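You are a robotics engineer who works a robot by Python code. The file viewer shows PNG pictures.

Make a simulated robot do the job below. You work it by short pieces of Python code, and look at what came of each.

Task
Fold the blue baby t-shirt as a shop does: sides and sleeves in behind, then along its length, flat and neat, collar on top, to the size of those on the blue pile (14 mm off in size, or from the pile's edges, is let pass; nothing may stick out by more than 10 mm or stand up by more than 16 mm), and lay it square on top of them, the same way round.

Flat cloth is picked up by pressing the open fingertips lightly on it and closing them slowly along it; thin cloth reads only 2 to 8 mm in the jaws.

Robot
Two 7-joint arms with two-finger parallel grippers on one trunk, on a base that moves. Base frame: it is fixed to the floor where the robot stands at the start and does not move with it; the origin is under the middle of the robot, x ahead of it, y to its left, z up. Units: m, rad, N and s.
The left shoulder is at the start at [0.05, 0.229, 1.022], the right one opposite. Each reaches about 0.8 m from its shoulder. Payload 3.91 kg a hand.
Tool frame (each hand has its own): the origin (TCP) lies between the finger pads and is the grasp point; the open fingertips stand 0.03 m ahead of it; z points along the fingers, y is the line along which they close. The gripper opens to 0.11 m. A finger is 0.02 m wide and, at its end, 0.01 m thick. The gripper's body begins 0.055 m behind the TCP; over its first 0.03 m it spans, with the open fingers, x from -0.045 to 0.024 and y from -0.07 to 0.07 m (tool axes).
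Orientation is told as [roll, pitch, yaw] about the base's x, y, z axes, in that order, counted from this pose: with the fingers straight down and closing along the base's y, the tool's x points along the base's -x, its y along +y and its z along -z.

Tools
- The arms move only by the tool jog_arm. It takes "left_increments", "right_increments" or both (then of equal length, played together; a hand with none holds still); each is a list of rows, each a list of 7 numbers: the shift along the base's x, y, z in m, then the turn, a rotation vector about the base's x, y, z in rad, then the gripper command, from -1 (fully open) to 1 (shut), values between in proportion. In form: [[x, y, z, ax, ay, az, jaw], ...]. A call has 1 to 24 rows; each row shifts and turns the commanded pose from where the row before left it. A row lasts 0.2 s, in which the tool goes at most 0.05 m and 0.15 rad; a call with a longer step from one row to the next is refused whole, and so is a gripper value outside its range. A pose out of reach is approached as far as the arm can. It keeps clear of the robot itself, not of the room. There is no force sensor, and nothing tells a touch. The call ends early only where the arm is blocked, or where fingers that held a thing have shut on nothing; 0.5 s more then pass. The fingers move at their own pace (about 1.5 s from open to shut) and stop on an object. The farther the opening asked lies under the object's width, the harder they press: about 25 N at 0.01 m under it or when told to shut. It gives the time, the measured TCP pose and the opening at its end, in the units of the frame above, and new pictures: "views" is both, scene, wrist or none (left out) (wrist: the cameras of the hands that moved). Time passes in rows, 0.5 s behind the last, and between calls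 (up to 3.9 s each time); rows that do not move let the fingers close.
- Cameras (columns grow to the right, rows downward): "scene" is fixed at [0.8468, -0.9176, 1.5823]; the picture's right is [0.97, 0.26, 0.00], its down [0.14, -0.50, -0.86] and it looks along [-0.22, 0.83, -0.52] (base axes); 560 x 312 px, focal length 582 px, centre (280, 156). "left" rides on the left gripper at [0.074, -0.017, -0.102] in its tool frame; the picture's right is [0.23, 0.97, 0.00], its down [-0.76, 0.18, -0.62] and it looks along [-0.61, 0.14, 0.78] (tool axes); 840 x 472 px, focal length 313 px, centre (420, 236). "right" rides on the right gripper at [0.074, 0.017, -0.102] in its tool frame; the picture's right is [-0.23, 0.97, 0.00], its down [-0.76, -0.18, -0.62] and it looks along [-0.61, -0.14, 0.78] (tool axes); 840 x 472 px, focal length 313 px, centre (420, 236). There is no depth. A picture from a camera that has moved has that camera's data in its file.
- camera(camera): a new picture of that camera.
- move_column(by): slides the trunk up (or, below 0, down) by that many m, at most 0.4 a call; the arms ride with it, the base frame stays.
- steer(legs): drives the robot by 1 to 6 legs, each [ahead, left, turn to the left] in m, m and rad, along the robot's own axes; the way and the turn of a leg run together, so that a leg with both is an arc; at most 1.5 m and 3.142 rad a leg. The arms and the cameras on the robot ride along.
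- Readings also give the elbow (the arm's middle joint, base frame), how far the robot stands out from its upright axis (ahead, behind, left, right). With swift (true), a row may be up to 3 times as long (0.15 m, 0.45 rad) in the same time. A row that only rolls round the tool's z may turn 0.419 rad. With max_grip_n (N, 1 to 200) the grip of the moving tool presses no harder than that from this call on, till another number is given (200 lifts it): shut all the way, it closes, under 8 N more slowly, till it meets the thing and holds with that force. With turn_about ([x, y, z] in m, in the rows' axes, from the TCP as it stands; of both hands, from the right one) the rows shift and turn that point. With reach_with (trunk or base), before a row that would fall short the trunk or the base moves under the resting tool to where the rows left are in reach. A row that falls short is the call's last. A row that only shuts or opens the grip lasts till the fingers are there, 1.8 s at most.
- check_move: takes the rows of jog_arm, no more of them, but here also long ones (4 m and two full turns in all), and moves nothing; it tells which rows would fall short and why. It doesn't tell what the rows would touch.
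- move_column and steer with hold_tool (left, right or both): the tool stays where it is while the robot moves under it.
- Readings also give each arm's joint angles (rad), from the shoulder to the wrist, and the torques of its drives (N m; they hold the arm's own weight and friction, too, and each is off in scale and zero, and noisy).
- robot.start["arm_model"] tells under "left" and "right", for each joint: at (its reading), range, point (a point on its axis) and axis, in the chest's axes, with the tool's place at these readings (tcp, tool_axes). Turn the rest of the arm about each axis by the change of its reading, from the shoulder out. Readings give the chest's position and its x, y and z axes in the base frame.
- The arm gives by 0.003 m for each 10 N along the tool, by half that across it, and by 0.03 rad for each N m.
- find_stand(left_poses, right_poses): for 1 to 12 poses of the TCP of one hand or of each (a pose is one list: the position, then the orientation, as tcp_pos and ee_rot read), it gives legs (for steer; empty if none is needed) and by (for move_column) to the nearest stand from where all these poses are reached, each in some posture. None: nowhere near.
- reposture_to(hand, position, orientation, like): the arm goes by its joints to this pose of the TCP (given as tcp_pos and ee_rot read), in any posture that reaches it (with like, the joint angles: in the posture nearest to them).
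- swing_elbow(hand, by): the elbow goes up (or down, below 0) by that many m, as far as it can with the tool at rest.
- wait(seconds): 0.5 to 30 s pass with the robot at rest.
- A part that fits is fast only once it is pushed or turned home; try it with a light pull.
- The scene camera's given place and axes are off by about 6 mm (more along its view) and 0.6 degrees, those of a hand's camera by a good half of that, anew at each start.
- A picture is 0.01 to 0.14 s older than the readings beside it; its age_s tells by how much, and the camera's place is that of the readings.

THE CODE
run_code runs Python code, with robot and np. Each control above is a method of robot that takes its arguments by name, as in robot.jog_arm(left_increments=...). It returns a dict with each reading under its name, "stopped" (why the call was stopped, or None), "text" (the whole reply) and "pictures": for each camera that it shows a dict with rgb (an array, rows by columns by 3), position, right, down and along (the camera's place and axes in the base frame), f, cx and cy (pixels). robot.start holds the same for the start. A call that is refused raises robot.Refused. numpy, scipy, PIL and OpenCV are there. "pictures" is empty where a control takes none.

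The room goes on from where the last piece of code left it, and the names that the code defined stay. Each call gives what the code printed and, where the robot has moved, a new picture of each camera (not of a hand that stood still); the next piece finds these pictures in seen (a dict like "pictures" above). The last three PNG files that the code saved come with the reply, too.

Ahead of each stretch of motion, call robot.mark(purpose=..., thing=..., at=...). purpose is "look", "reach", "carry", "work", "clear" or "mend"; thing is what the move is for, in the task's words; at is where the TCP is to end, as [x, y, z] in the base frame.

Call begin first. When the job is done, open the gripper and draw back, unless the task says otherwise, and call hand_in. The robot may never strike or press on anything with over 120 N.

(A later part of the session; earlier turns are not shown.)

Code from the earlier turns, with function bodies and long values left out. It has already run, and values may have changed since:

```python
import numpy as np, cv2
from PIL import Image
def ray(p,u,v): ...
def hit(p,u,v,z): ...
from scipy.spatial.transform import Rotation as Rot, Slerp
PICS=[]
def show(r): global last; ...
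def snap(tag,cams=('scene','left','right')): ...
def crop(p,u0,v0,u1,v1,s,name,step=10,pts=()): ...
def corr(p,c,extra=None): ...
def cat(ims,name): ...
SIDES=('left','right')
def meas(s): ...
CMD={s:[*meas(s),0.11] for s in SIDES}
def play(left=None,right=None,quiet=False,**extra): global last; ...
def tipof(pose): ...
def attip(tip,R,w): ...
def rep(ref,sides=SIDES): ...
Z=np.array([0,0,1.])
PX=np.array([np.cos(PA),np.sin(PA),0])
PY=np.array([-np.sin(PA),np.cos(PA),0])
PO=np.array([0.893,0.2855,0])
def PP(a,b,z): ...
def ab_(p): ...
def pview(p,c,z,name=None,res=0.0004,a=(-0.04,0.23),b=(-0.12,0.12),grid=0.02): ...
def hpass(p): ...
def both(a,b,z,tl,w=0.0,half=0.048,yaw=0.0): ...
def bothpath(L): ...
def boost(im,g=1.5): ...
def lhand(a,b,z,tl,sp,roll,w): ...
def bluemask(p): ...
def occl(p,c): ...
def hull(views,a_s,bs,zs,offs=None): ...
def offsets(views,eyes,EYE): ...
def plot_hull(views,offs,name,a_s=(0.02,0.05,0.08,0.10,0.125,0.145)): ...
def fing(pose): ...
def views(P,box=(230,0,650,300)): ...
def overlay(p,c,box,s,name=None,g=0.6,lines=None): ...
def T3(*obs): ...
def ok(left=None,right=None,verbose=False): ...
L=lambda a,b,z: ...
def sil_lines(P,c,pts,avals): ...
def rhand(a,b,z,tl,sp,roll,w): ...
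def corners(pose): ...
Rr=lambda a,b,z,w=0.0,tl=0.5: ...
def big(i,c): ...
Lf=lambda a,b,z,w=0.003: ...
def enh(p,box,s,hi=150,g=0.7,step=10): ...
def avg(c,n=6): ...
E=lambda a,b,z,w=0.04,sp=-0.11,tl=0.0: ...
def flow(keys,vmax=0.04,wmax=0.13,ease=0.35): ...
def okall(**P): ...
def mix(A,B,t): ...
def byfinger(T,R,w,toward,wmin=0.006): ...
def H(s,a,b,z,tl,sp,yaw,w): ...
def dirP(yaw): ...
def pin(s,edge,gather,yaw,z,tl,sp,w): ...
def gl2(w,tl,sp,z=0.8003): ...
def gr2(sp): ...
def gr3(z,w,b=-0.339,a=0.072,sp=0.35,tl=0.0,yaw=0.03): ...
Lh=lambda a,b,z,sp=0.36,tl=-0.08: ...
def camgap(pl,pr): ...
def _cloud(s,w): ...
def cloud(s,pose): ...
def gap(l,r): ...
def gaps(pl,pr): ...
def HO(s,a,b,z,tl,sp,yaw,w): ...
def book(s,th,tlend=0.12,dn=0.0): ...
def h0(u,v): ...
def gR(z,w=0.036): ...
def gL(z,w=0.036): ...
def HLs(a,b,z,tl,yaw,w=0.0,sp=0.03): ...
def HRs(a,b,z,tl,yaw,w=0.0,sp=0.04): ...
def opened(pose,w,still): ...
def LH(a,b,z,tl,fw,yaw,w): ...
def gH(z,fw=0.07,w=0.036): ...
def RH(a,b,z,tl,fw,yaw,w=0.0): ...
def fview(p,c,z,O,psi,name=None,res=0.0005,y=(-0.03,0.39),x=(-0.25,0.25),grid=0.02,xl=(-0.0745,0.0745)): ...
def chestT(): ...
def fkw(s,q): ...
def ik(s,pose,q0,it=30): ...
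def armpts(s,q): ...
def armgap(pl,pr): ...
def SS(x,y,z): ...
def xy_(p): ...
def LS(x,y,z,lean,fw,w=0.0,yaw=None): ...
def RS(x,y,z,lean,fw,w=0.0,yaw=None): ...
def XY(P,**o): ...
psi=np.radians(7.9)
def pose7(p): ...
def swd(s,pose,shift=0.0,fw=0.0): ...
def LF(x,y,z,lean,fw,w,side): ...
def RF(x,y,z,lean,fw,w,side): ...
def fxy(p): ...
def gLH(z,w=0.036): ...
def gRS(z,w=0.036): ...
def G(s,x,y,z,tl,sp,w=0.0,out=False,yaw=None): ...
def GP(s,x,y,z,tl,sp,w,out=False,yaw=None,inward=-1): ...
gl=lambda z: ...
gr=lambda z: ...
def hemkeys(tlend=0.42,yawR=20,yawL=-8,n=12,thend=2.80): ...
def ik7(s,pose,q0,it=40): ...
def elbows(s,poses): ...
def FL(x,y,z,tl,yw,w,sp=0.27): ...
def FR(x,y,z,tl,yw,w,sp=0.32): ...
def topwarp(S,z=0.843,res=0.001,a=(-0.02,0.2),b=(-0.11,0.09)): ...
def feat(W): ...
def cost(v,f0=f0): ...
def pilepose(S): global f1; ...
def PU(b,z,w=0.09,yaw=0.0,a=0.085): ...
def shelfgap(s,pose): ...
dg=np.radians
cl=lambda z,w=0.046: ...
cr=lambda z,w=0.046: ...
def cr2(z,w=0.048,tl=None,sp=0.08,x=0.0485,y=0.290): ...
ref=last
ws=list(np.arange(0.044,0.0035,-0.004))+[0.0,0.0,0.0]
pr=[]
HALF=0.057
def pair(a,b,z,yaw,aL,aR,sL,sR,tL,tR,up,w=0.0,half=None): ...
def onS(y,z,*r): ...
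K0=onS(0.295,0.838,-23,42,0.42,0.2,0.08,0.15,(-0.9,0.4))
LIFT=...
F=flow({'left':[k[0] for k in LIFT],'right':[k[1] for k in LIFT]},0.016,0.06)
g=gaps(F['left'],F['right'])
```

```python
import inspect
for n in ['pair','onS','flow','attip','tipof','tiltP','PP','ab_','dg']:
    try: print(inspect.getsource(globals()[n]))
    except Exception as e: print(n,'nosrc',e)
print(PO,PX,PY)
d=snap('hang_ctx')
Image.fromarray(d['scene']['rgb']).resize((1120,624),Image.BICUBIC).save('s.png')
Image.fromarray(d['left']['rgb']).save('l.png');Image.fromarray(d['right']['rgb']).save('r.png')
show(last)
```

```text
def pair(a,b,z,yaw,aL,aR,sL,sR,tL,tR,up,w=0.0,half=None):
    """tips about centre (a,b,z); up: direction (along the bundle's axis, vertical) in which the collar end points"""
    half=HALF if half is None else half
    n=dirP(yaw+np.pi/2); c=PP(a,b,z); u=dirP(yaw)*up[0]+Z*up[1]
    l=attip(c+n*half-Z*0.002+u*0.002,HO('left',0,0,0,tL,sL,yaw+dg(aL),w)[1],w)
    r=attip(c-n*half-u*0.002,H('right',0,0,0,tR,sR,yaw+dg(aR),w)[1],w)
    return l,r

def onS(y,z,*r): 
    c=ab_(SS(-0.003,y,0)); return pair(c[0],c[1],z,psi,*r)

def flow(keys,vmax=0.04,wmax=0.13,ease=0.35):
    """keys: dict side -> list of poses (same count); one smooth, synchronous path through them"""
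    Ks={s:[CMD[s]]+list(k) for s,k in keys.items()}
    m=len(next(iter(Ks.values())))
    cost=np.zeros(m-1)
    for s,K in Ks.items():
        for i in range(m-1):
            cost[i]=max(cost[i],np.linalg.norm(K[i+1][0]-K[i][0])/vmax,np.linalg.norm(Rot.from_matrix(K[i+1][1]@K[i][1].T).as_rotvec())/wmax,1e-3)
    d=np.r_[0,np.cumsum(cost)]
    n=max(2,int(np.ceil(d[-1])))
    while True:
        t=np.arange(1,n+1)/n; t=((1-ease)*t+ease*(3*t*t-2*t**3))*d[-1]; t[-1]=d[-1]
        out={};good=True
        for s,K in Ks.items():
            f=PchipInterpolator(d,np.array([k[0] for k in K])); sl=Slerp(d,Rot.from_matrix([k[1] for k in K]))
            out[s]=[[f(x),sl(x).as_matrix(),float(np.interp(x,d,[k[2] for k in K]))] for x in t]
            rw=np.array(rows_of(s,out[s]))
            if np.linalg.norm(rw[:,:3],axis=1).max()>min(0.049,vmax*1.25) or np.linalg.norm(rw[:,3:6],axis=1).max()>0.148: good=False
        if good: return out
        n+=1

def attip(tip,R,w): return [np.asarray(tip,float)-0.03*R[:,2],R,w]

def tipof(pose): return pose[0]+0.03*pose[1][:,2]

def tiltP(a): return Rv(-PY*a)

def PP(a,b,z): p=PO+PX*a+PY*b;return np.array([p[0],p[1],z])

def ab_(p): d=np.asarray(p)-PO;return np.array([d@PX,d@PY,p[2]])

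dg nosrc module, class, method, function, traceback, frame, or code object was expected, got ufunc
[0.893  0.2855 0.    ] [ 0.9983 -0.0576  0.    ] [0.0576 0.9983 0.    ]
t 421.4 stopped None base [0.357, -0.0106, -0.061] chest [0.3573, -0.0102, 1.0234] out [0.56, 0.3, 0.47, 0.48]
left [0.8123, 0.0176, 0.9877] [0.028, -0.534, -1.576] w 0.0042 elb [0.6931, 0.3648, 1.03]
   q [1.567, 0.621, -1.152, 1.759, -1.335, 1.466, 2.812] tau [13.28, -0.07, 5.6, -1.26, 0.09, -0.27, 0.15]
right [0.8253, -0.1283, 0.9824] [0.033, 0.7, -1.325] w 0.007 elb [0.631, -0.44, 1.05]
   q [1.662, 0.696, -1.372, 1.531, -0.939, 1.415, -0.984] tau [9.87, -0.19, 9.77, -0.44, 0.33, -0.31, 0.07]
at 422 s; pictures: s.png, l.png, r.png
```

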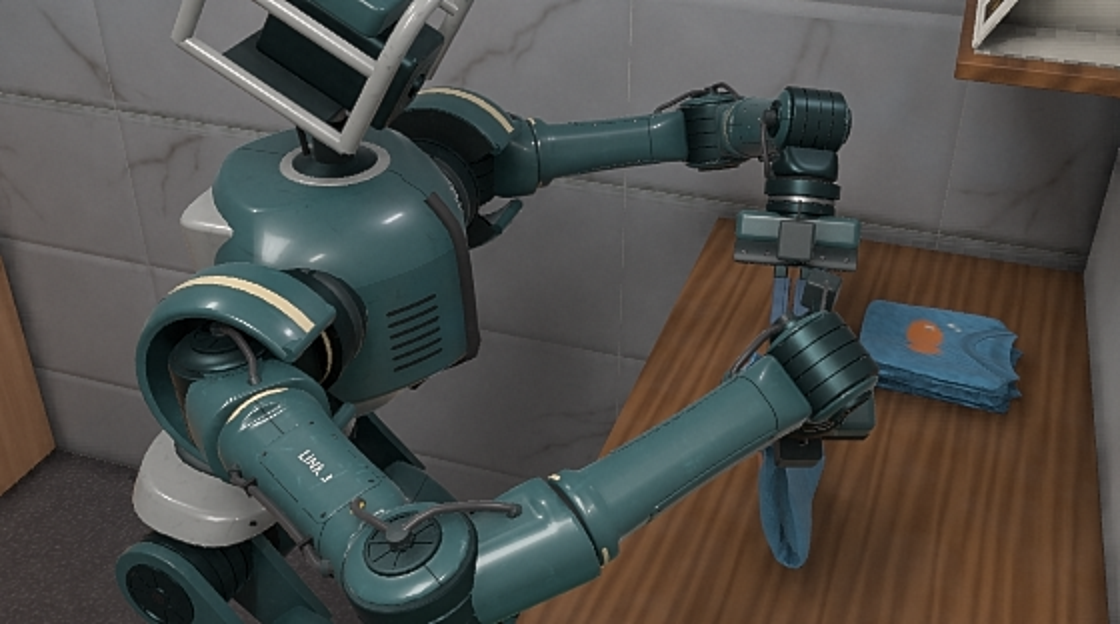

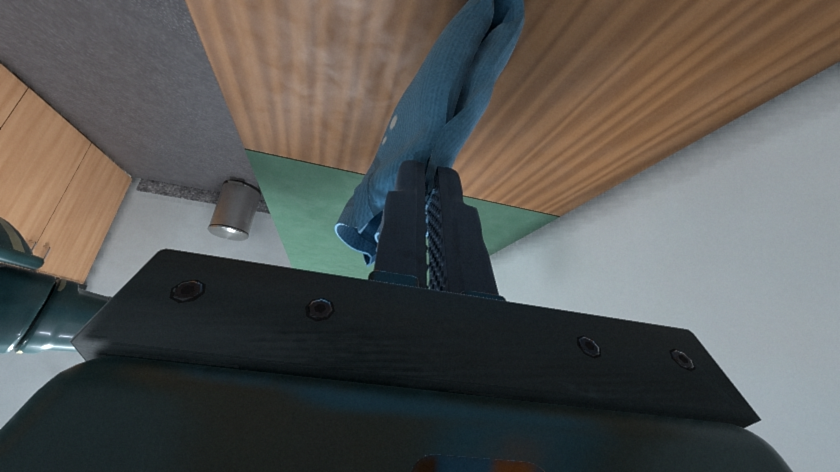

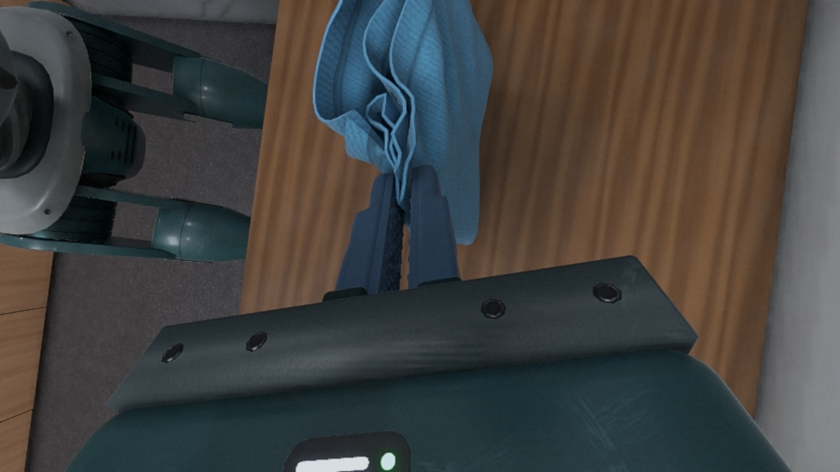

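```python
K=[pair(-0.048,-0.2,0.968,psi/2,-2,4,0.5,0.7,0.06,0.06,(0,1)),
   pair(-0.042,0.001,0.964,0,0,0,0.5,0.7,0.14,0.14,(0,1))]
F=flow({'left':[k[0] for k in K],'right':[k[1] for k in K]},vmax=0.022,wmax=0.08,ease=0.7)
print(len(F['left']),okall(**F))
print(gaps(F['left'],F['right']))
print([round(np.linalg.norm(tipof(l)-tipof(r)),4) for l,r in zip(F['left'],F['right'])])
print([round(shelfgap('left',l),3) for l in F['left']])
print(elbows('left',F['left'])[::3]); print([round(swd('right',r),3) for r in F['right']])
print(armgap(F['left'][::3],F['right'][::3]))
print([ab_((tipof(l)+tipof(r))/2).round(3) for l,r in zip(F['left'],F['right'])])
```

```text
17 True
[0.093 0.093 0.093 0.093 0.094 0.094 0.094 0.094 0.095 0.095 0.095 0.095 0.095 0.096 0.096 0.096 0.096]
[np.float64(0.114), np.float64(0.1139), np.float64(0.1139), np.float64(0.1139), np.float64(0.1139), np.float64(0.1139), np.float64(0.114), np.float64(0.114), np.float64(0.1139), np.float64(0.1139), np.float64(0.1139), np.float64(0.1139), np.float64(0.1139), np.float64(0.1139), np.float64(0.114), np.float64(0.114), np.float64(0.114)]
[np.float64(0.068), np.float64(0.066), np.float64(0.064), np.float64(0.062), np.float64(0.06), np.float64(0.057), np.float64(0.055), np.float64(0.053), np.float64(0.052), np.float64(0.051), np.float64(0.05), np.float64(0.049), np.float64(0.048), np.float64(0.048), np.float64(0.048), np.float64(0.048), np.float64(0.048)]
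[[-0.209  0.075  1.029  2.793  1.767]
 [-0.23   0.103  1.028  2.68   1.767]
 [-0.263  0.137  1.026  2.495  1.734]
 [-0.3    0.164  1.023  2.265  1.655]
 [-0.326  0.179  1.023  2.041  1.529]
 [-0.337  0.185  1.023  1.883  1.414]]
[np.float64(0.467), np.float64(0.467), np.float64(0.466), np.float64(0.466), np.float64(0.467), np.float64(0.469), np.float64(0.473), np.float64(0.478), np.float64(0.485), np.float64(0.493), np.float64(0.502), np.float64(0.511), np.float64(0.521), np.float64(0.53), np.float64(0.538), np.float64(0.544), np.float64(0.549)]
(array([0.218, 0.217, 0.216, 0.216, 0.216, 0.216]), array([ 1.49,  1.2 , -1.01,  1.41, -1.21,  1.78,  1.88]), array([ 1.81, -0.17, -1.54,  1.08, -1.24,  0.97, -0.4 ]))
[array([-0.056, -0.333,  0.962]), array([-0.055, -0.32 ,  0.962]), array([-0.054, -0.304,  0.963]), array([-0.052, -0.284,  0.965]), array([-0.051, -0.261,  0.966]), array([-0.05 , -0.237,  0.967]), array([-0.048, -0.211,  0.967]), array([-0.047, -0.184,  0.967]), array([-0.046, -0.157,  0.967]), array([-0.045, -0.13 ,  0.967]), array([-0.044, -0.104,  0.967]), array([-0.044, -0.079,  0.966]), array([-0.043, -0.057,  0.965]), array([-0.043, -0.037,  0.965]), array([-0.042, -0.02 ,  0.964]), array([-0.042, -0.007,  0.963]), array([-0.042,  0.001,  0.963])]
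at 422 s; pictures: scene
```

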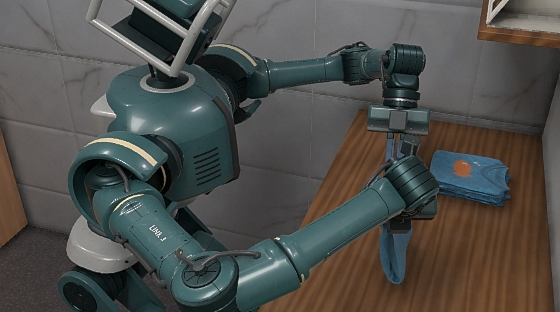

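```python
robot.mark(purpose='carry',thing='folded blue baby t-shirt, onto the blue pile',at=[float(x) for x in PP(0.125,0.058,0.90)])
if okall(**F): r=play(**F)
d=snap('front_of_pile')
overlay(avg('scene'),'scene',(380,60,540,230),6,'s.png')
Image.fromarray(d['left']['rgb']).save('l.png');Image.fromarray(d['right']['rgb']).save('r.png')
```

```text
t 426.2 stopped None base [0.3571, -0.0106, -0.061] chest [0.3573, -0.0099, 1.0223] out [0.52, 0.3, 0.57, 0.3]
left [0.8519, 0.3576, 0.9895] [0.162, -0.492, -1.705] w 0.0042 elb [0.567, 0.4899, 1.0211]
   q [1.475, 1.197, -0.997, 1.401, -1.22, 1.785, 1.866] tau [10.09, 1.06, 5.2, 0.05, 0.26, -0.17, 0.09]
right [0.8437, 0.2133, 0.9838] [0.185, 0.695, -1.503] w 0.007 elb [0.6891, -0.1781, 1.094]
   q [1.81, -0.199, -1.546, 1.042, -1.227, 0.963, -0.412] tau [9.66, 2.51, 8.73, -2.15, 0.11, -0.42, 0.05]
left meas-cmd [ 0.0003 -0.0028 -0.0006] [ 0.002 -0.003  0.001]
right meas-cmd [ 0.0002  0.0004 -0.0009] [ 0.003 -0.002  0.007]
at 426 s; pictures: scene, right, left, s.png, l.png, r.png
```

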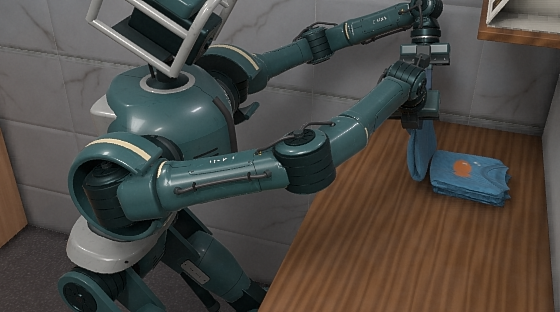

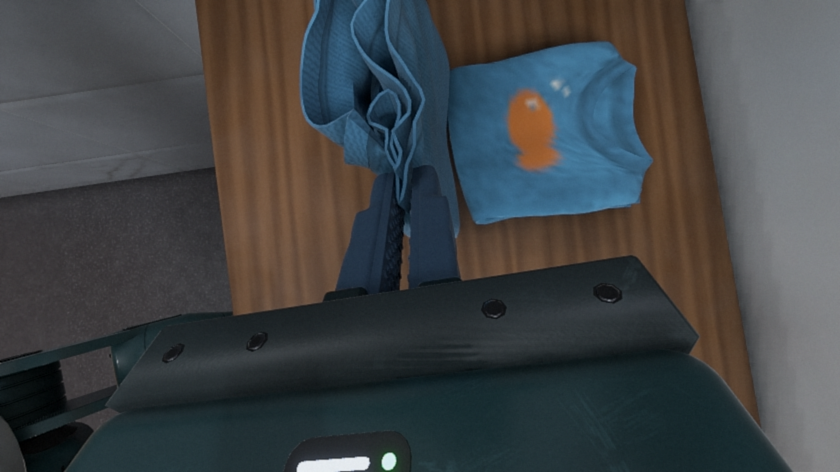

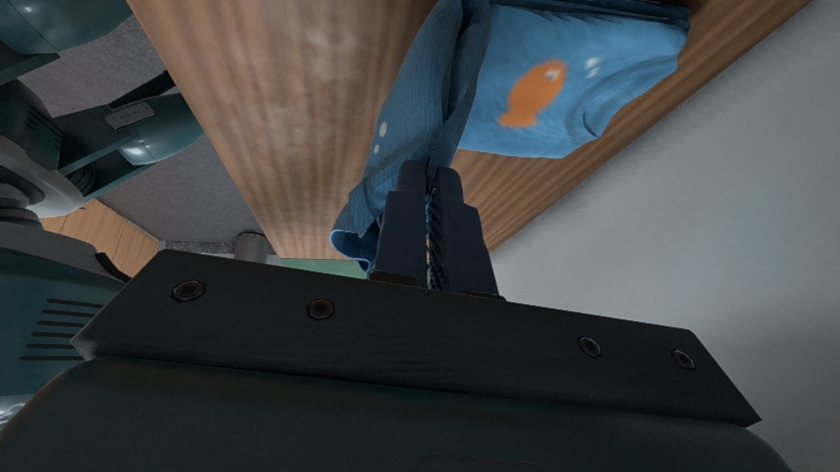

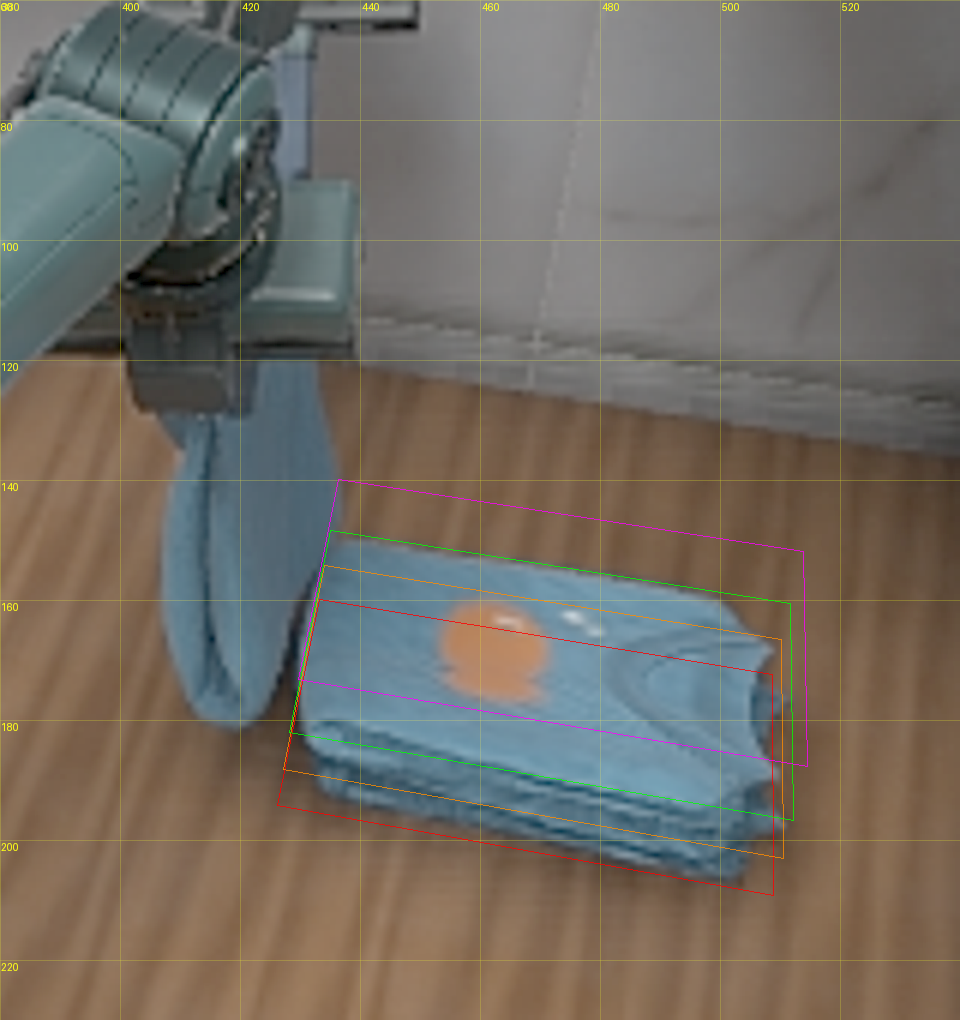

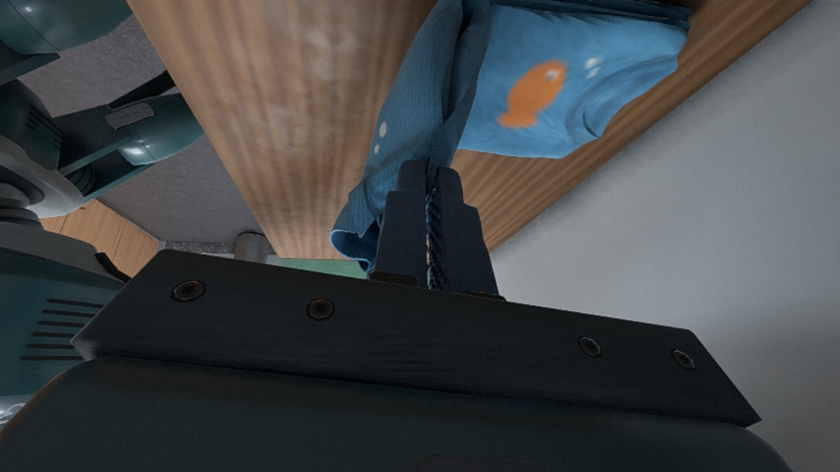

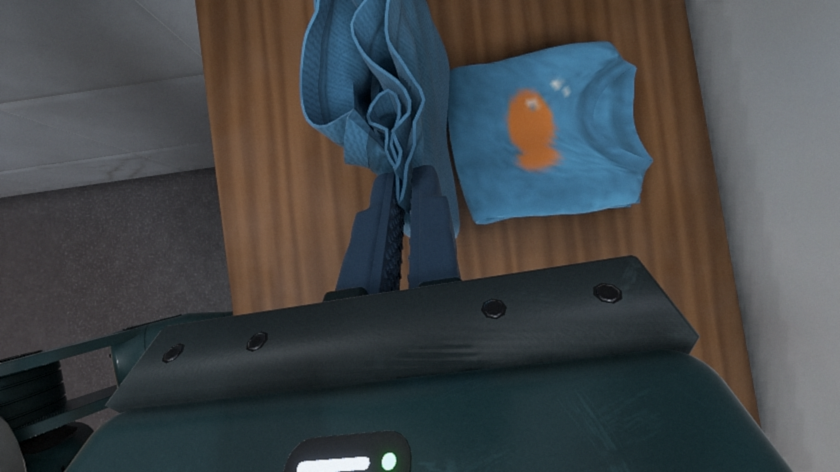

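```python
sc=corr(avg('scene'),'scene'); L=avg('left'); Rr=avg('right'); Lc=corr(L,'left'); Rc_=corr(Rr,'right')
def hitb(p,u,v,b):
    o,d=ray(p,u,v); t=(b-ab_(o)[1])/(d@PY); return ab_(o+d*t)
def hita(p,u,v,a):
    o,d=ray(p,u,v); t=(a-ab_(o)[0])/(d@PX); return ab_(o+d*t)
for b in (-0.08,-0.075,-0.07): print(b,hitb(sc,419,181.3,b).round(4),hitb(sc,407,160,b).round(4),hitb(sc,414,135,b).round(4))
print(ab_(Lc['position']).round(3),ab_(Rc_['position']).round(3))
for z in (0.82,0.83,0.84,0.86): print(z,ab_(hit(Rc_,452,243,z)).round(4))
enh(L,(320,0,560,290),4,130).save('l.png'); enh(Rr,(280,0,520,290),4,200).save('r.png')
```

```text
-0.08 [-0.0202 -0.08    0.8336] [-0.0528 -0.08    0.8841] [-0.0453 -0.08    0.9496]
-0.075 [-0.0204 -0.075   0.8303] [-0.0532 -0.075   0.881 ] [-0.0456 -0.075   0.9469]
-0.07 [-0.0206 -0.07    0.827 ] [-0.0535 -0.07    0.8779] [-0.0459 -0.07    0.9441]
[-0.072  0.179  1.042] [-0.043 -0.086  1.111]
0.82 [-0.0128 -0.0858  0.82  ]
0.83 [-0.0138 -0.0858  0.83  ]
0.84 [-0.0149 -0.0858  0.84  ]
0.86 [-0.0169 -0.0858  0.86  ]
at 426 s; pictures: l.png, r.png
```

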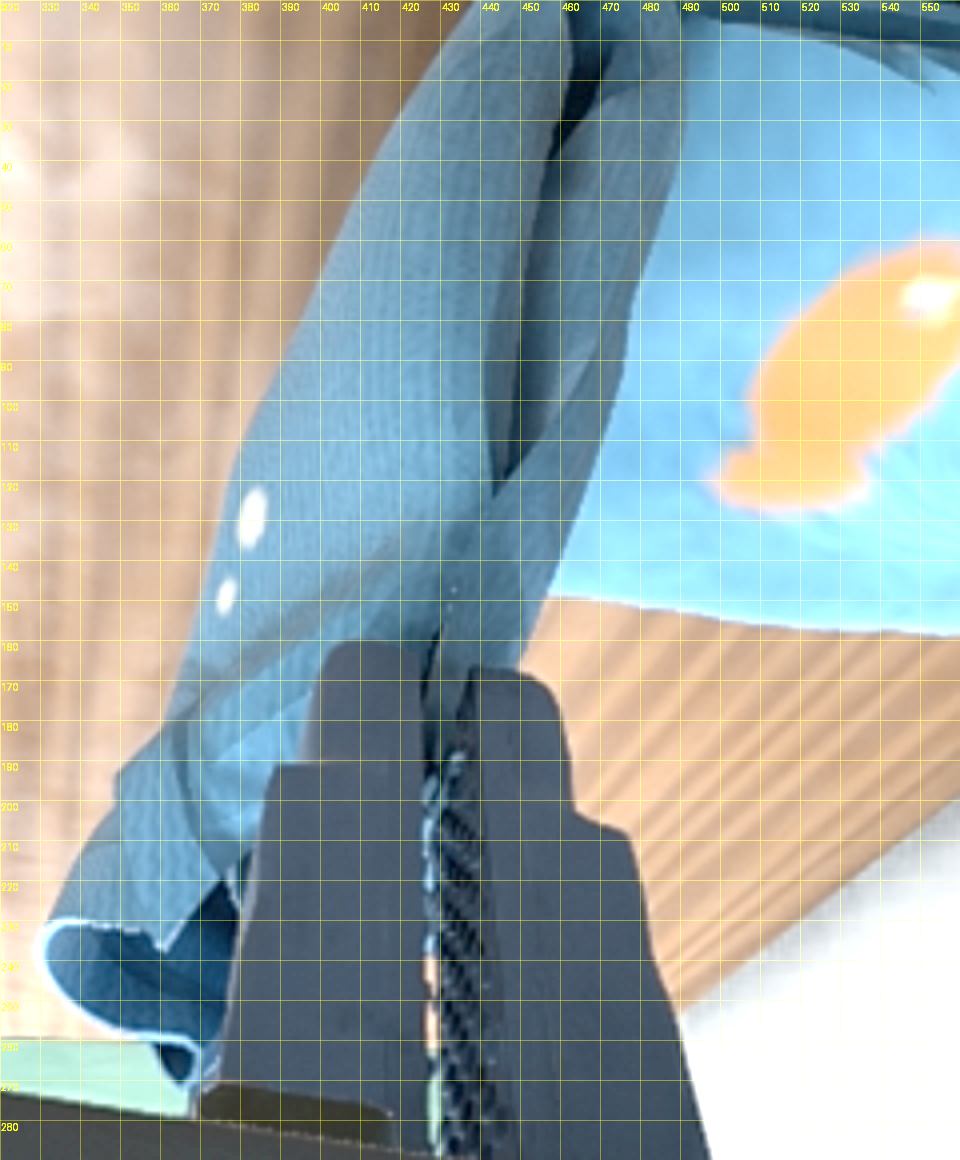

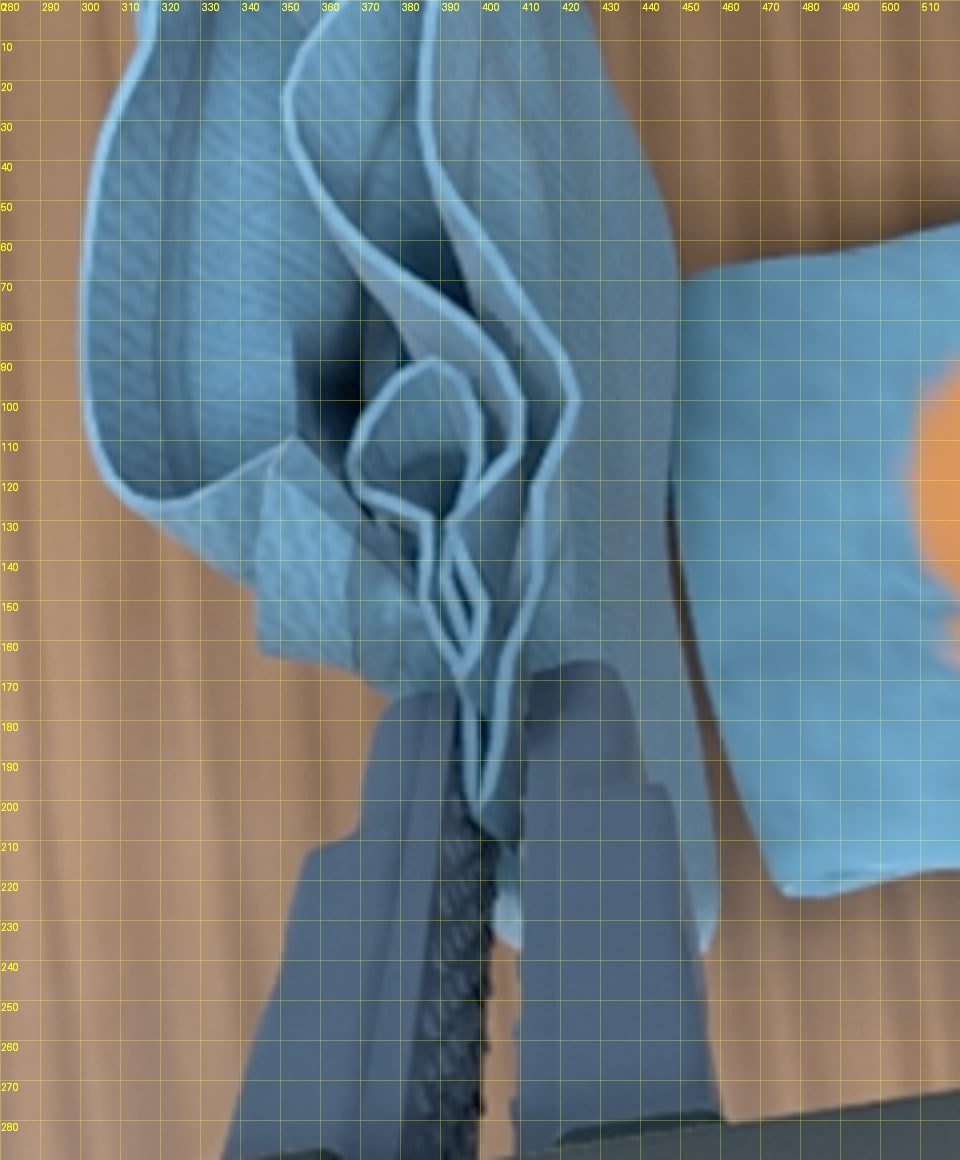

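```python
print(ab_(hit(Rc_,405,237,0.83)).round(4),ab_(hit(Rc_,456,238,0.83)).round(4),'pile',ab_(hit(Rc_,475,223,0.834)).round(4),ab_(hit(Rc_,452,68,0.834)).round(4))
K=[pair(-0.012,0.002,0.958,0,4,-3,0.5,0.7,0.2,0.19,(0.2,0.98)),
   pair(0.025,0.002,0.946,0,10,-7,0.5,0.7,0.24,0.24,(0.45,0.89)),
   pair(0.055,0.002,0.930,0,14,-10,0.48,0.69,0.23,0.29,(0.6,0.8)),
   pair(0.075,0.002,0.915,0,17,-12,0.46,0.68,0.2,0.33,(0.7,0.7))]
F=flow({'left':[k[0] for k in K],'right':[k[1] for k in K]},vmax=0.009,wmax=0.05,ease=0.6)
print(len(F['left']),okall(**F))
print(gaps(F['left'],F['right']))
print(np.round([np.linalg.norm(tipof(l)-tipof(r)) for l,r in zip(F['left'],F['right'])],4))
print(np.round([shelfgap('left',l) for l in F['left']],3),np.round([shelfgap('right',l) for l in F['right']],3))
print(elbows('left',F['left'])[::3]); print(np.round([swd('right',r) for r in F['right']],3),np.round([swd('left',r) for r in F['left']],3))
print(armgap(F['left'][::3],F['right'][::3]))
for k in K: print(k[0][1][:,1].round(2),k[1][1][:,1].round(2))
```

```text
[-0.0547 -0.0738  0.83  ] [-0.0095 -0.0819  0.83  ] pile [ 0.0088 -0.0715  0.834 ] [0.0115 0.0706 0.834 ]
15 True
[0.096 0.095 0.095 0.094 0.093 0.093 0.092 0.091 0.09  0.09  0.089 0.089 0.088 0.088 0.088]
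[0.114  0.114  0.114  0.114  0.114  0.1141 0.1141 0.114  0.1141 0.114  0.114  0.114  0.114  0.114  0.114 ]
[0.047 0.046 0.044 0.043 0.04  0.037 0.035 0.032 0.025 0.02  0.015 0.011 0.01  0.011 0.012] [0.092 0.09  0.088 0.087 0.085 0.083 0.082 0.081 0.081 0.081 0.082 0.082 0.083 0.084 0.085]
[[-0.336  0.185  1.021  1.86   1.385]
 [-0.329  0.181  1.019  1.866  1.357]
 [-0.317  0.175  1.016  1.9    1.311]
 [-0.299  0.164  1.014  1.934  1.233]
 [-0.282  0.152  1.013  1.958  1.146]]
[0.551 0.553 0.556 0.559 0.563 0.567 0.571 0.575 0.579 0.583 0.587 0.59  0.592 0.594 0.596] [0.495 0.497 0.498 0.5   0.503 0.505 0.508 0.511 0.516 0.521 0.525 0.53  0.534 0.538 0.54 ]
(array([0.215, 0.214, 0.21 , 0.205, 0.201]), array([ 1.47,  0.99, -1.06,  1.14, -1.45,  1.55,  1.96]), array([ 1.74, -0.38, -1.66,  0.63, -1.35,  0.86, -0.49]))
[0.98 0.01 0.2 ] [ 0.98 -0.11  0.19]
[0.96 0.11 0.24] [ 0.96 -0.17  0.24]
[0.96 0.18 0.23] [ 0.93 -0.22  0.29]
[0.95 0.23 0.2 ] [ 0.91 -0.25  0.32]
at 426 s; pictures: scene
```

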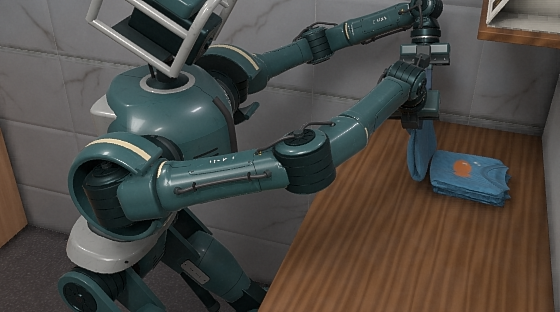

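```python
K=[pair(-0.012,0.002,0.956,0,5,-3,0.5,0.7,0.22,0.2,(0.2,0.98)),
   pair(0.025,0.002,0.943,0,12,-7,0.5,0.7,0.27,0.25,(0.45,0.89)),
   pair(0.055,0.002,0.926,0,16,-10,0.49,0.69,0.27,0.29,(0.6,0.8)),
   pair(0.078,0.002,0.909,0,18,-12,0.47,0.68,0.225,0.33,(0.7,0.7))]
F=flow({'left':[k[0] for k in K],'right':[k[1] for k in K]},vmax=0.009,wmax=0.05,ease=0.6)
sg=np.round([shelfgap('left',l) for l in F['left']],3);print(sg)
good=okall(**F) and sg.min()>=0.02 and gaps(F['left'],F['right']).min()>0.03
print(good,np.round([swd('right',r) for r in F['right']],3))
if good:
    r=play(**F)
    d=snap('lay1')
    overlay(avg('scene'),'scene',(380,60,540,230),6,'s.png')
```

```text
[0.048 0.048 0.049 0.05  0.049 0.047 0.046 0.043 0.038 0.034 0.03  0.023 0.021 0.02  0.021]
True [0.55  0.552 0.555 0.558 0.562 0.566 0.57  0.574 0.579 0.583 0.587 0.591 0.594 0.596 0.598]
t 430.4 stopped None base [0.3571, -0.0106, -0.061] chest [0.3572, -0.01, 1.0223] out [0.62, 0.3, 0.54, 0.3]
left [0.9666, 0.3489, 0.9346] [0.255, -0.452, -1.433] w 0.0042 elb [0.6231, 0.451, 1.0082]
   q [1.442, 0.976, -1.063, 1.143, -1.48, 1.503, 1.981] tau [13.61, 0.79, 5.03, 0.17, 0.18, -0.13, 0.17]
right [0.9535, 0.2102, 0.9291] [0.417, 0.634, -1.569] w 0.007 elb [0.6752, -0.1148, 1.0569]
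   q [1.703, -0.414, -1.663, 0.55, -1.358, 0.857, -0.543] tau [11.21, 2.53, 4.98, -1.87, 0.05, -0.5, 0.06]
left meas-cmd [ 0.0002 -0.0026  0.0001] [ 0.006 -0.003 -0.004]
right meas-cmd [-0.0005  0.0002 -0.0006] [-0.003 -0.002  0.011]
at 433 s; pictures: scene, right, left, s.png
```

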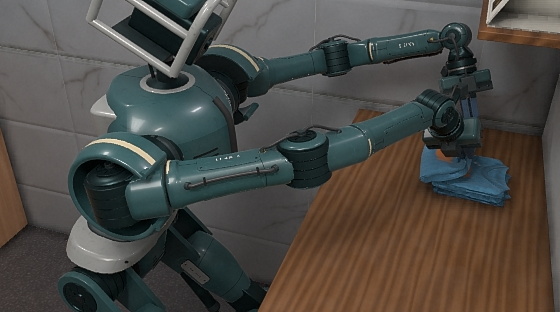

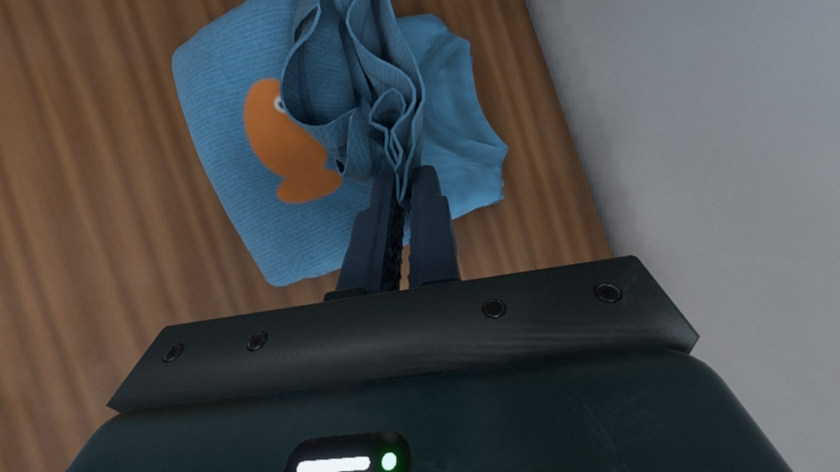

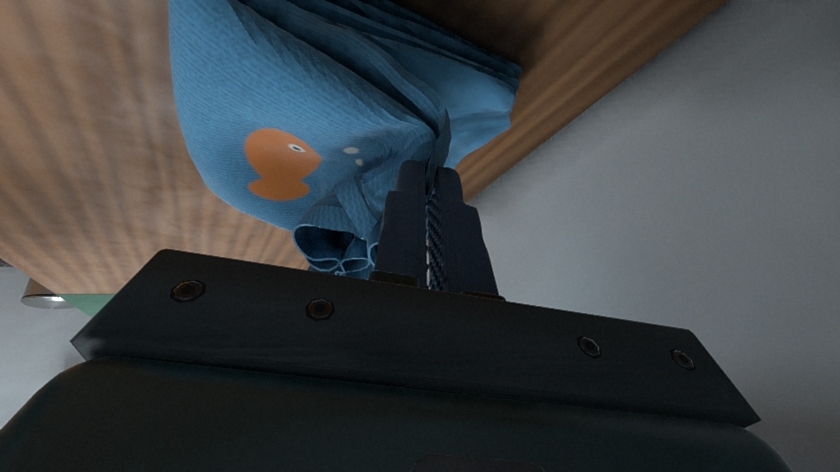

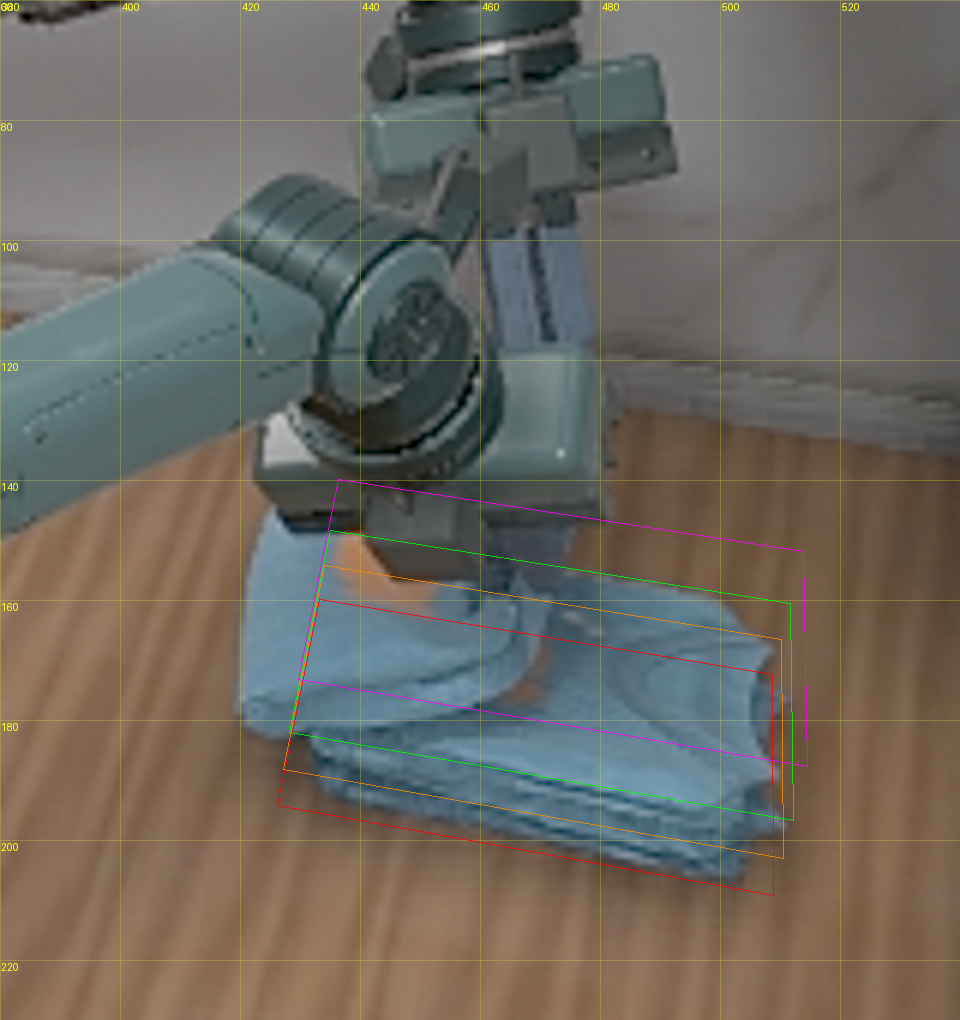

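```python
S=avg('scene');sc=corr(S,'scene'); L=avg('left'); Rr=avg('right'); Lc=corr(L,'left'); Rc_=corr(Rr,'right')
print(ab_(Lc['position']).round(3),ab_(Rc_['position']).round(3))
enh(L,(150,0,540,300),3,140,0.8,20).save('l.png'); enh(Rr,(150,0,540,300),3,180,0.8,20).save('r.png')
cat([pview(Rr,'right',0.856,None,res=0.0005,a=(-0.06,0.2)),pview(L,'left',0.856,None,res=0.0005,a=(-0.06,0.2))],'p.png')
```

```text
[0.006 0.16  0.988] [ 0.041 -0.075  1.055]
at 433 s; pictures: l.png, r.png, p.png
```

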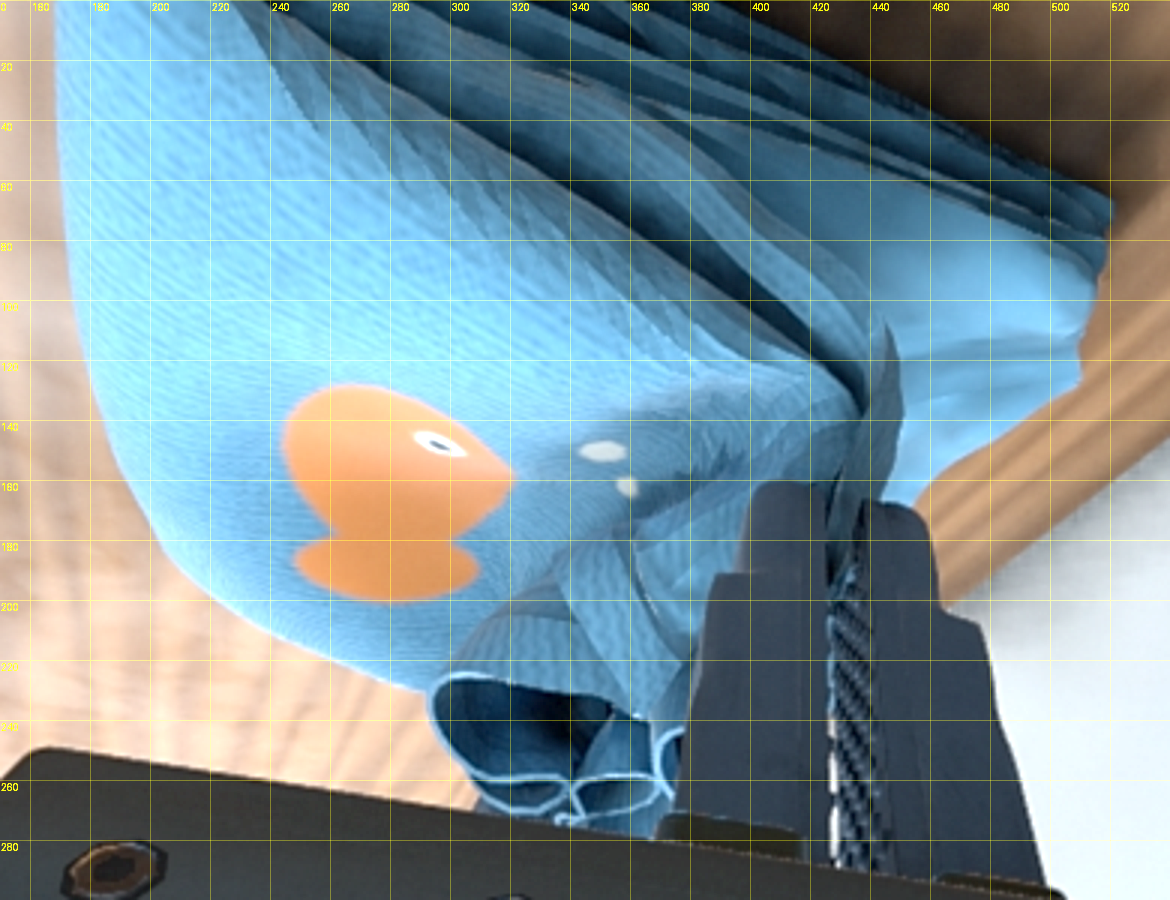

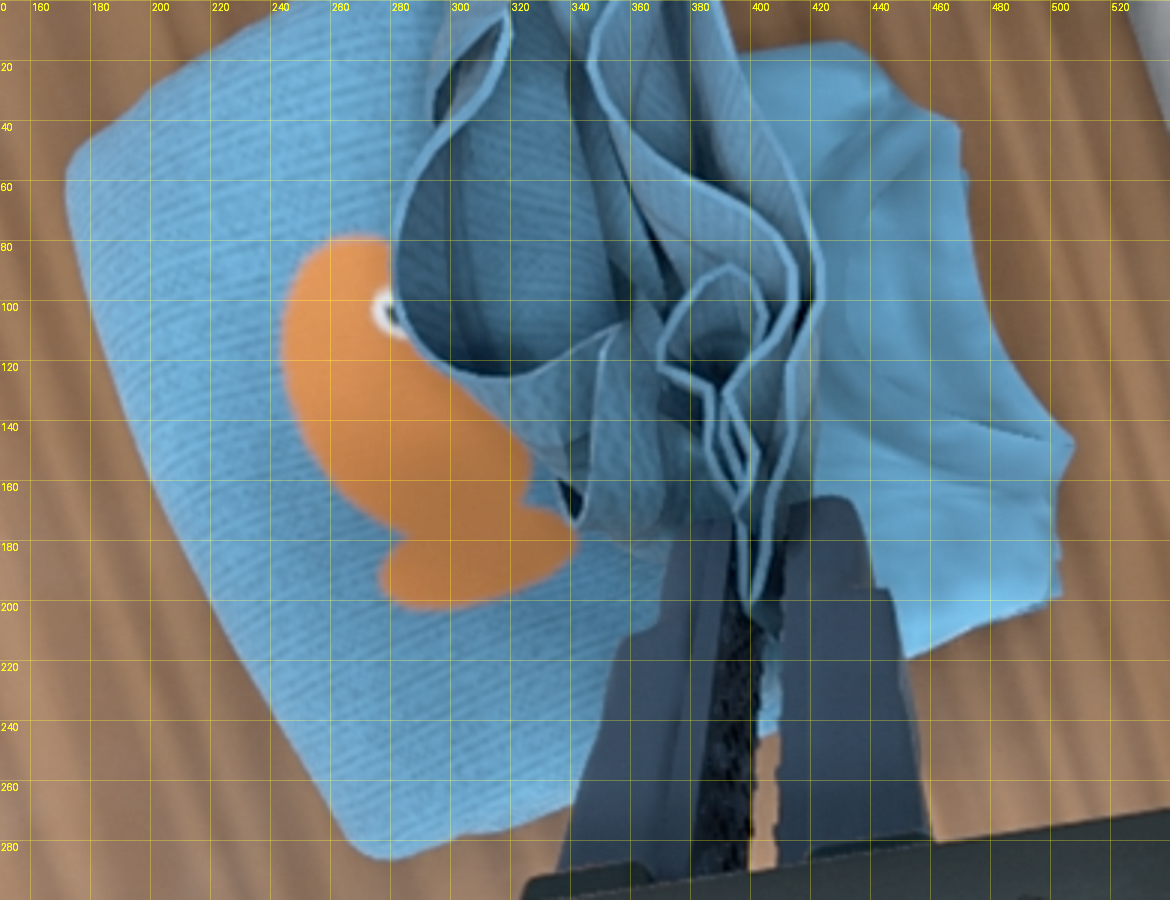

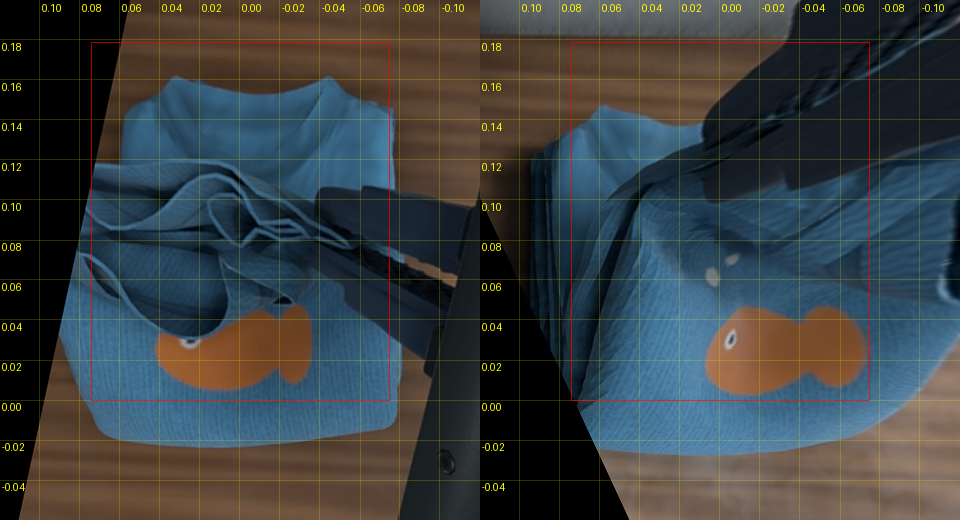

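```python
import itertools
def elb_shift(s,poses,shift):
    c,Rc=chestT(); d=Rc[:,1]*shift
    E=elbows(s,[[p[0]-d,p[1],p[2]] for p in poses]); E[:,1]+=shift; return E
for sh in (0,0.06,0.09,0.12):
    print('shift',sh,'left elbow now',elb_shift('left',[CMD['left']],sh)[0],'swd',round(swd('left',CMD['left'],sh),3),round(swd('right',CMD['right'],sh),3))
for sh in (0,0.08,0.11,0.14):
  for (gL,sL,gR,sR) in ((18,0.47,-12,0.68),(25,0.38,-24,0.53),(30,0.3,-32,0.42)):
    o=[]
    for side,i in (('left',0),('right',1)):
        for tl in np.arange(-0.3,0.7,0.01):
            P=pair(0.117,0.002,0.885,0,gL,gR,sL,sR,tl,tl,(0.8,0.6))
            if swd(side,P[i],sh)<=0.602: break
        o.append(tl)
    P=pair(0.117,0.002,0.885,0,gL,gR,sL,sR,o[0],o[1],(0.8,0.6))
    print(sh,(gL,sL,gR,sR),np.round(o,2),'shelf',round(shelfgap('left',P[0]),3),round(shelfgap('right',P[1]),3),'gap',round(gap(*P),3),'elb',elb_shift('left',[P[0]],sh)[0][:3])
```

```text
shift 0 left elbow now [-0.279  0.15   1.008  1.978  1.135] swd 0.536 0.598
shift 0.06 left elbow now [-0.271  0.203  1.004  2.154  1.288] swd 0.512 0.562
shift 0.09 left elbow now [-0.264  0.228  1.003  2.235  1.344] swd 0.502 0.545
shift 0.12 left elbow now [-0.256  0.25   1.002  2.314  1.389] swd 0.494 0.53
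0 (18, 0.47, -12, 0.68) [0.06 0.59] shelf 0.039 0.127 gap 0.088 elb [-0.211  0.078  1.027]
0 (25, 0.38, -24, 0.53) [0.   0.69] shelf 0.031 0.14 gap 0.034 elb [-0.205  0.068  1.034]
0 (30, 0.3, -32, 0.42) [-0.02  0.69] shelf 0.027 0.13 gap 0.002 elb [-0.2    0.061  1.038]
0.08 (18, 0.47, -12, 0.68) [-0.09  0.18] shelf 0.039 0.08 gap 0.088 elb [-0.19   0.123  1.029]
0.08 (25, 0.38, -24, 0.53) [-0.13  0.25] shelf 0.032 0.053 gap 0.07 elb [-0.187  0.116  1.033]
0.08 (30, 0.3, -32, 0.42) [-0.14  0.53] shelf 0.028 0.092 gap 0.014 elb [-0.184  0.109  1.037]
0.11 (18, 0.47, -12, 0.68) [-0.13  0.07] shelf 0.04 0.081 gap 0.088 elb [-0.184  0.14   1.028]
0.11 (25, 0.38, -24, 0.53) [-0.17  0.1 ] shelf 0.034 0.046 gap 0.083 elb [-0.181  0.132  1.033]
0.11 (30, 0.3, -32, 0.42) [-0.18  0.26] shelf 0.029 0.042 gap 0.043 elb [-0.178  0.124  1.038]
0.14 (18, 0.47, -12, 0.68) [-0.17 -0.01] shelf 0.041 0.084 gap 0.089 elb [-0.178  0.155  1.028]
0.14 (25, 0.38, -24, 0.53) [-0.2  -0.02] shelf 0.035 0.045 gap 0.083 elb [-0.176  0.15   1.032]
0.14 (30, 0.3, -32, 0.42) [-0.2   0.08] shelf 0.03 0.035 gap 0.061 elb [-0.174  0.144  1.036]
at 433 s; pictures: none, as the robot has not moved
```

```python
before={s:meas(s) for s in SIDES}
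r=robot.steer(legs=[[0.0,0.095,0.0]],hold_tool='both'); show(r)
for s in SIDES: print(s,'moved',(meas(s)[0]-before[s][0]).round(4),Rot.from_matrix(meas(s)[1]@before[s][1].T).as_rotvec().round(3),'vs cmd',(meas(s)[0]-CMD[s][0]).round(4),'elbow',ab_(np.array(last[s+'_elbow'])).round(3))
print(r['text'][:600])
```

```text
t 436.0 stopped None base [0.3658, 0.0837, -0.064] chest [0.3629, 0.0857, 1.0211] out [0.62, 0.3, 0.53, 0.3]
left [0.9668, 0.3499, 0.9346] [0.251, -0.452, -1.433] w 0.0042 elb [0.6451, 0.5319, 1.008]
   q [1.463, 0.911, -1.138, 1.351, -1.506, 1.426, 2.248] tau [13.4, 0.23, 5.49, -0.33, 0.15, -0.26, 0.1]
right [0.9539, 0.2106, 0.9288] [0.419, 0.634, -1.569] w 0.007 elb [0.705, -0.139, 1.076]
   q [1.759, -0.019, -1.716, 1.084, -1.426, 0.791, -0.37] tau [11.01, 0.9, 8.78, -2.95, -0.01, -0.4, -0.05]
left moved [0.0002 0.001  0.    ] [-0.     0.004 -0.002] vs cmd [ 0.0004 -0.0016  0.0001] elbow [-0.262  0.232  1.008]
right moved [ 0.0004  0.0004 -0.0003] [ 0.    -0.002 -0.001] vs cmd [-0.0001  0.0006 -0.0009] elbow [-0.163 -0.435  1.076]
t: 436.0
left_tcp_pos: [0.9668, 0.3499, 0.9346]
left_ee_rot: [0.251, -0.452, -1.433]
left_width: 0.0042
left_joint angles: [1.463, 0.911, -1.138, 1.351, -1.506, 1.426, 2.248]
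left_joint torques: [13.4, 0.23, 5.49, -0.33, 0.15, -0.26, 0.1]
left_elbow: [0.6451, 0.5319, 1.008]
right_tcp_pos: [0.9539, 0.2106, 0.9288]
right_ee_rot: [0.419, 0.634, -1.569]
right_width: 0.007
right_joint angles: [1.759, -0.019, -1.716, 1.084, -1.426, 0.791, -0.37]
right_joint torques: [11.01, 0.9, 8.78, -2.95, -0.01, -0.4, -0.05]
right_elbow: [0.705, -0.139, 1.076]
trunk travel left (down, up): [-0.241, 0.262]
robot x
at 436 s; pictures: scene
```

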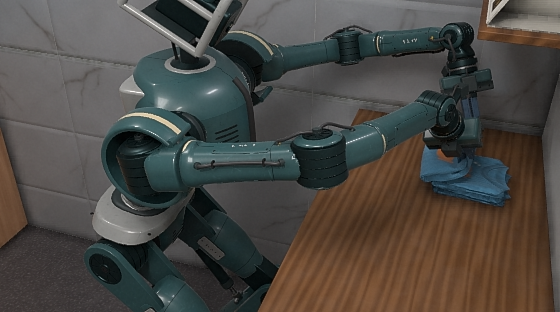

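```python
K=[pair(0.094,0.003,0.898,0,21,-16,0.43,0.64,0.11,0.23,(0.75,0.66)),
   pair(0.108,0.003,0.889,0,24,-19,0.39,0.6,-0.02,0.13,(0.8,0.6))]
F=flow({'left':[k[0] for k in K],'right':[k[1] for k in K]},vmax=0.006,wmax=0.04,ease=0.6)
sg=np.round([shelfgap('left',l) for l in F['left']],3);print(sg,np.round([shelfgap('right',l) for l in F['right']],3))
print(gaps(F['left'],F['right']),np.round([swd('right',r) for r in F['right']],3),np.round([swd('left',r) for r in F['left']],3))
print(armgap(F['left'][::2],F['right'][::2]))
print(np.round([ab_((tipof(l)+tipof(r))/2) for l,r in zip(F['left'],F['right'])],4))
print(okall(**F))
```

```text
[0.02  0.02  0.021 0.023 0.024 0.026 0.027 0.028] [0.084 0.078 0.071 0.065 0.06  0.057 0.054 0.054]
[0.087 0.087 0.086 0.086 0.085 0.085 0.085 0.084] [0.547 0.553 0.56  0.568 0.576 0.584 0.589 0.593] [0.506 0.514 0.523 0.534 0.545 0.555 0.563 0.568]
(array([0.198, 0.195, 0.193, 0.192]), array([ 1.53,  0.69, -1.19,  0.93, -1.49,  1.59,  2.24]), array([ 1.7 , -0.2 , -1.66,  0.67, -1.28,  0.99, -0.47]))
[[0.0806 0.0022 0.9062]
 [0.0846 0.0025 0.9034]
 [0.0893 0.0028 0.9001]
 [0.0942 0.003  0.8968]
 [0.0989 0.0031 0.8938]
 [0.1029 0.0031 0.8912]
 [0.1061 0.003  0.8892]
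 [0.108  0.003  0.888 ]]
True
at 436 s; pictures: scene
```

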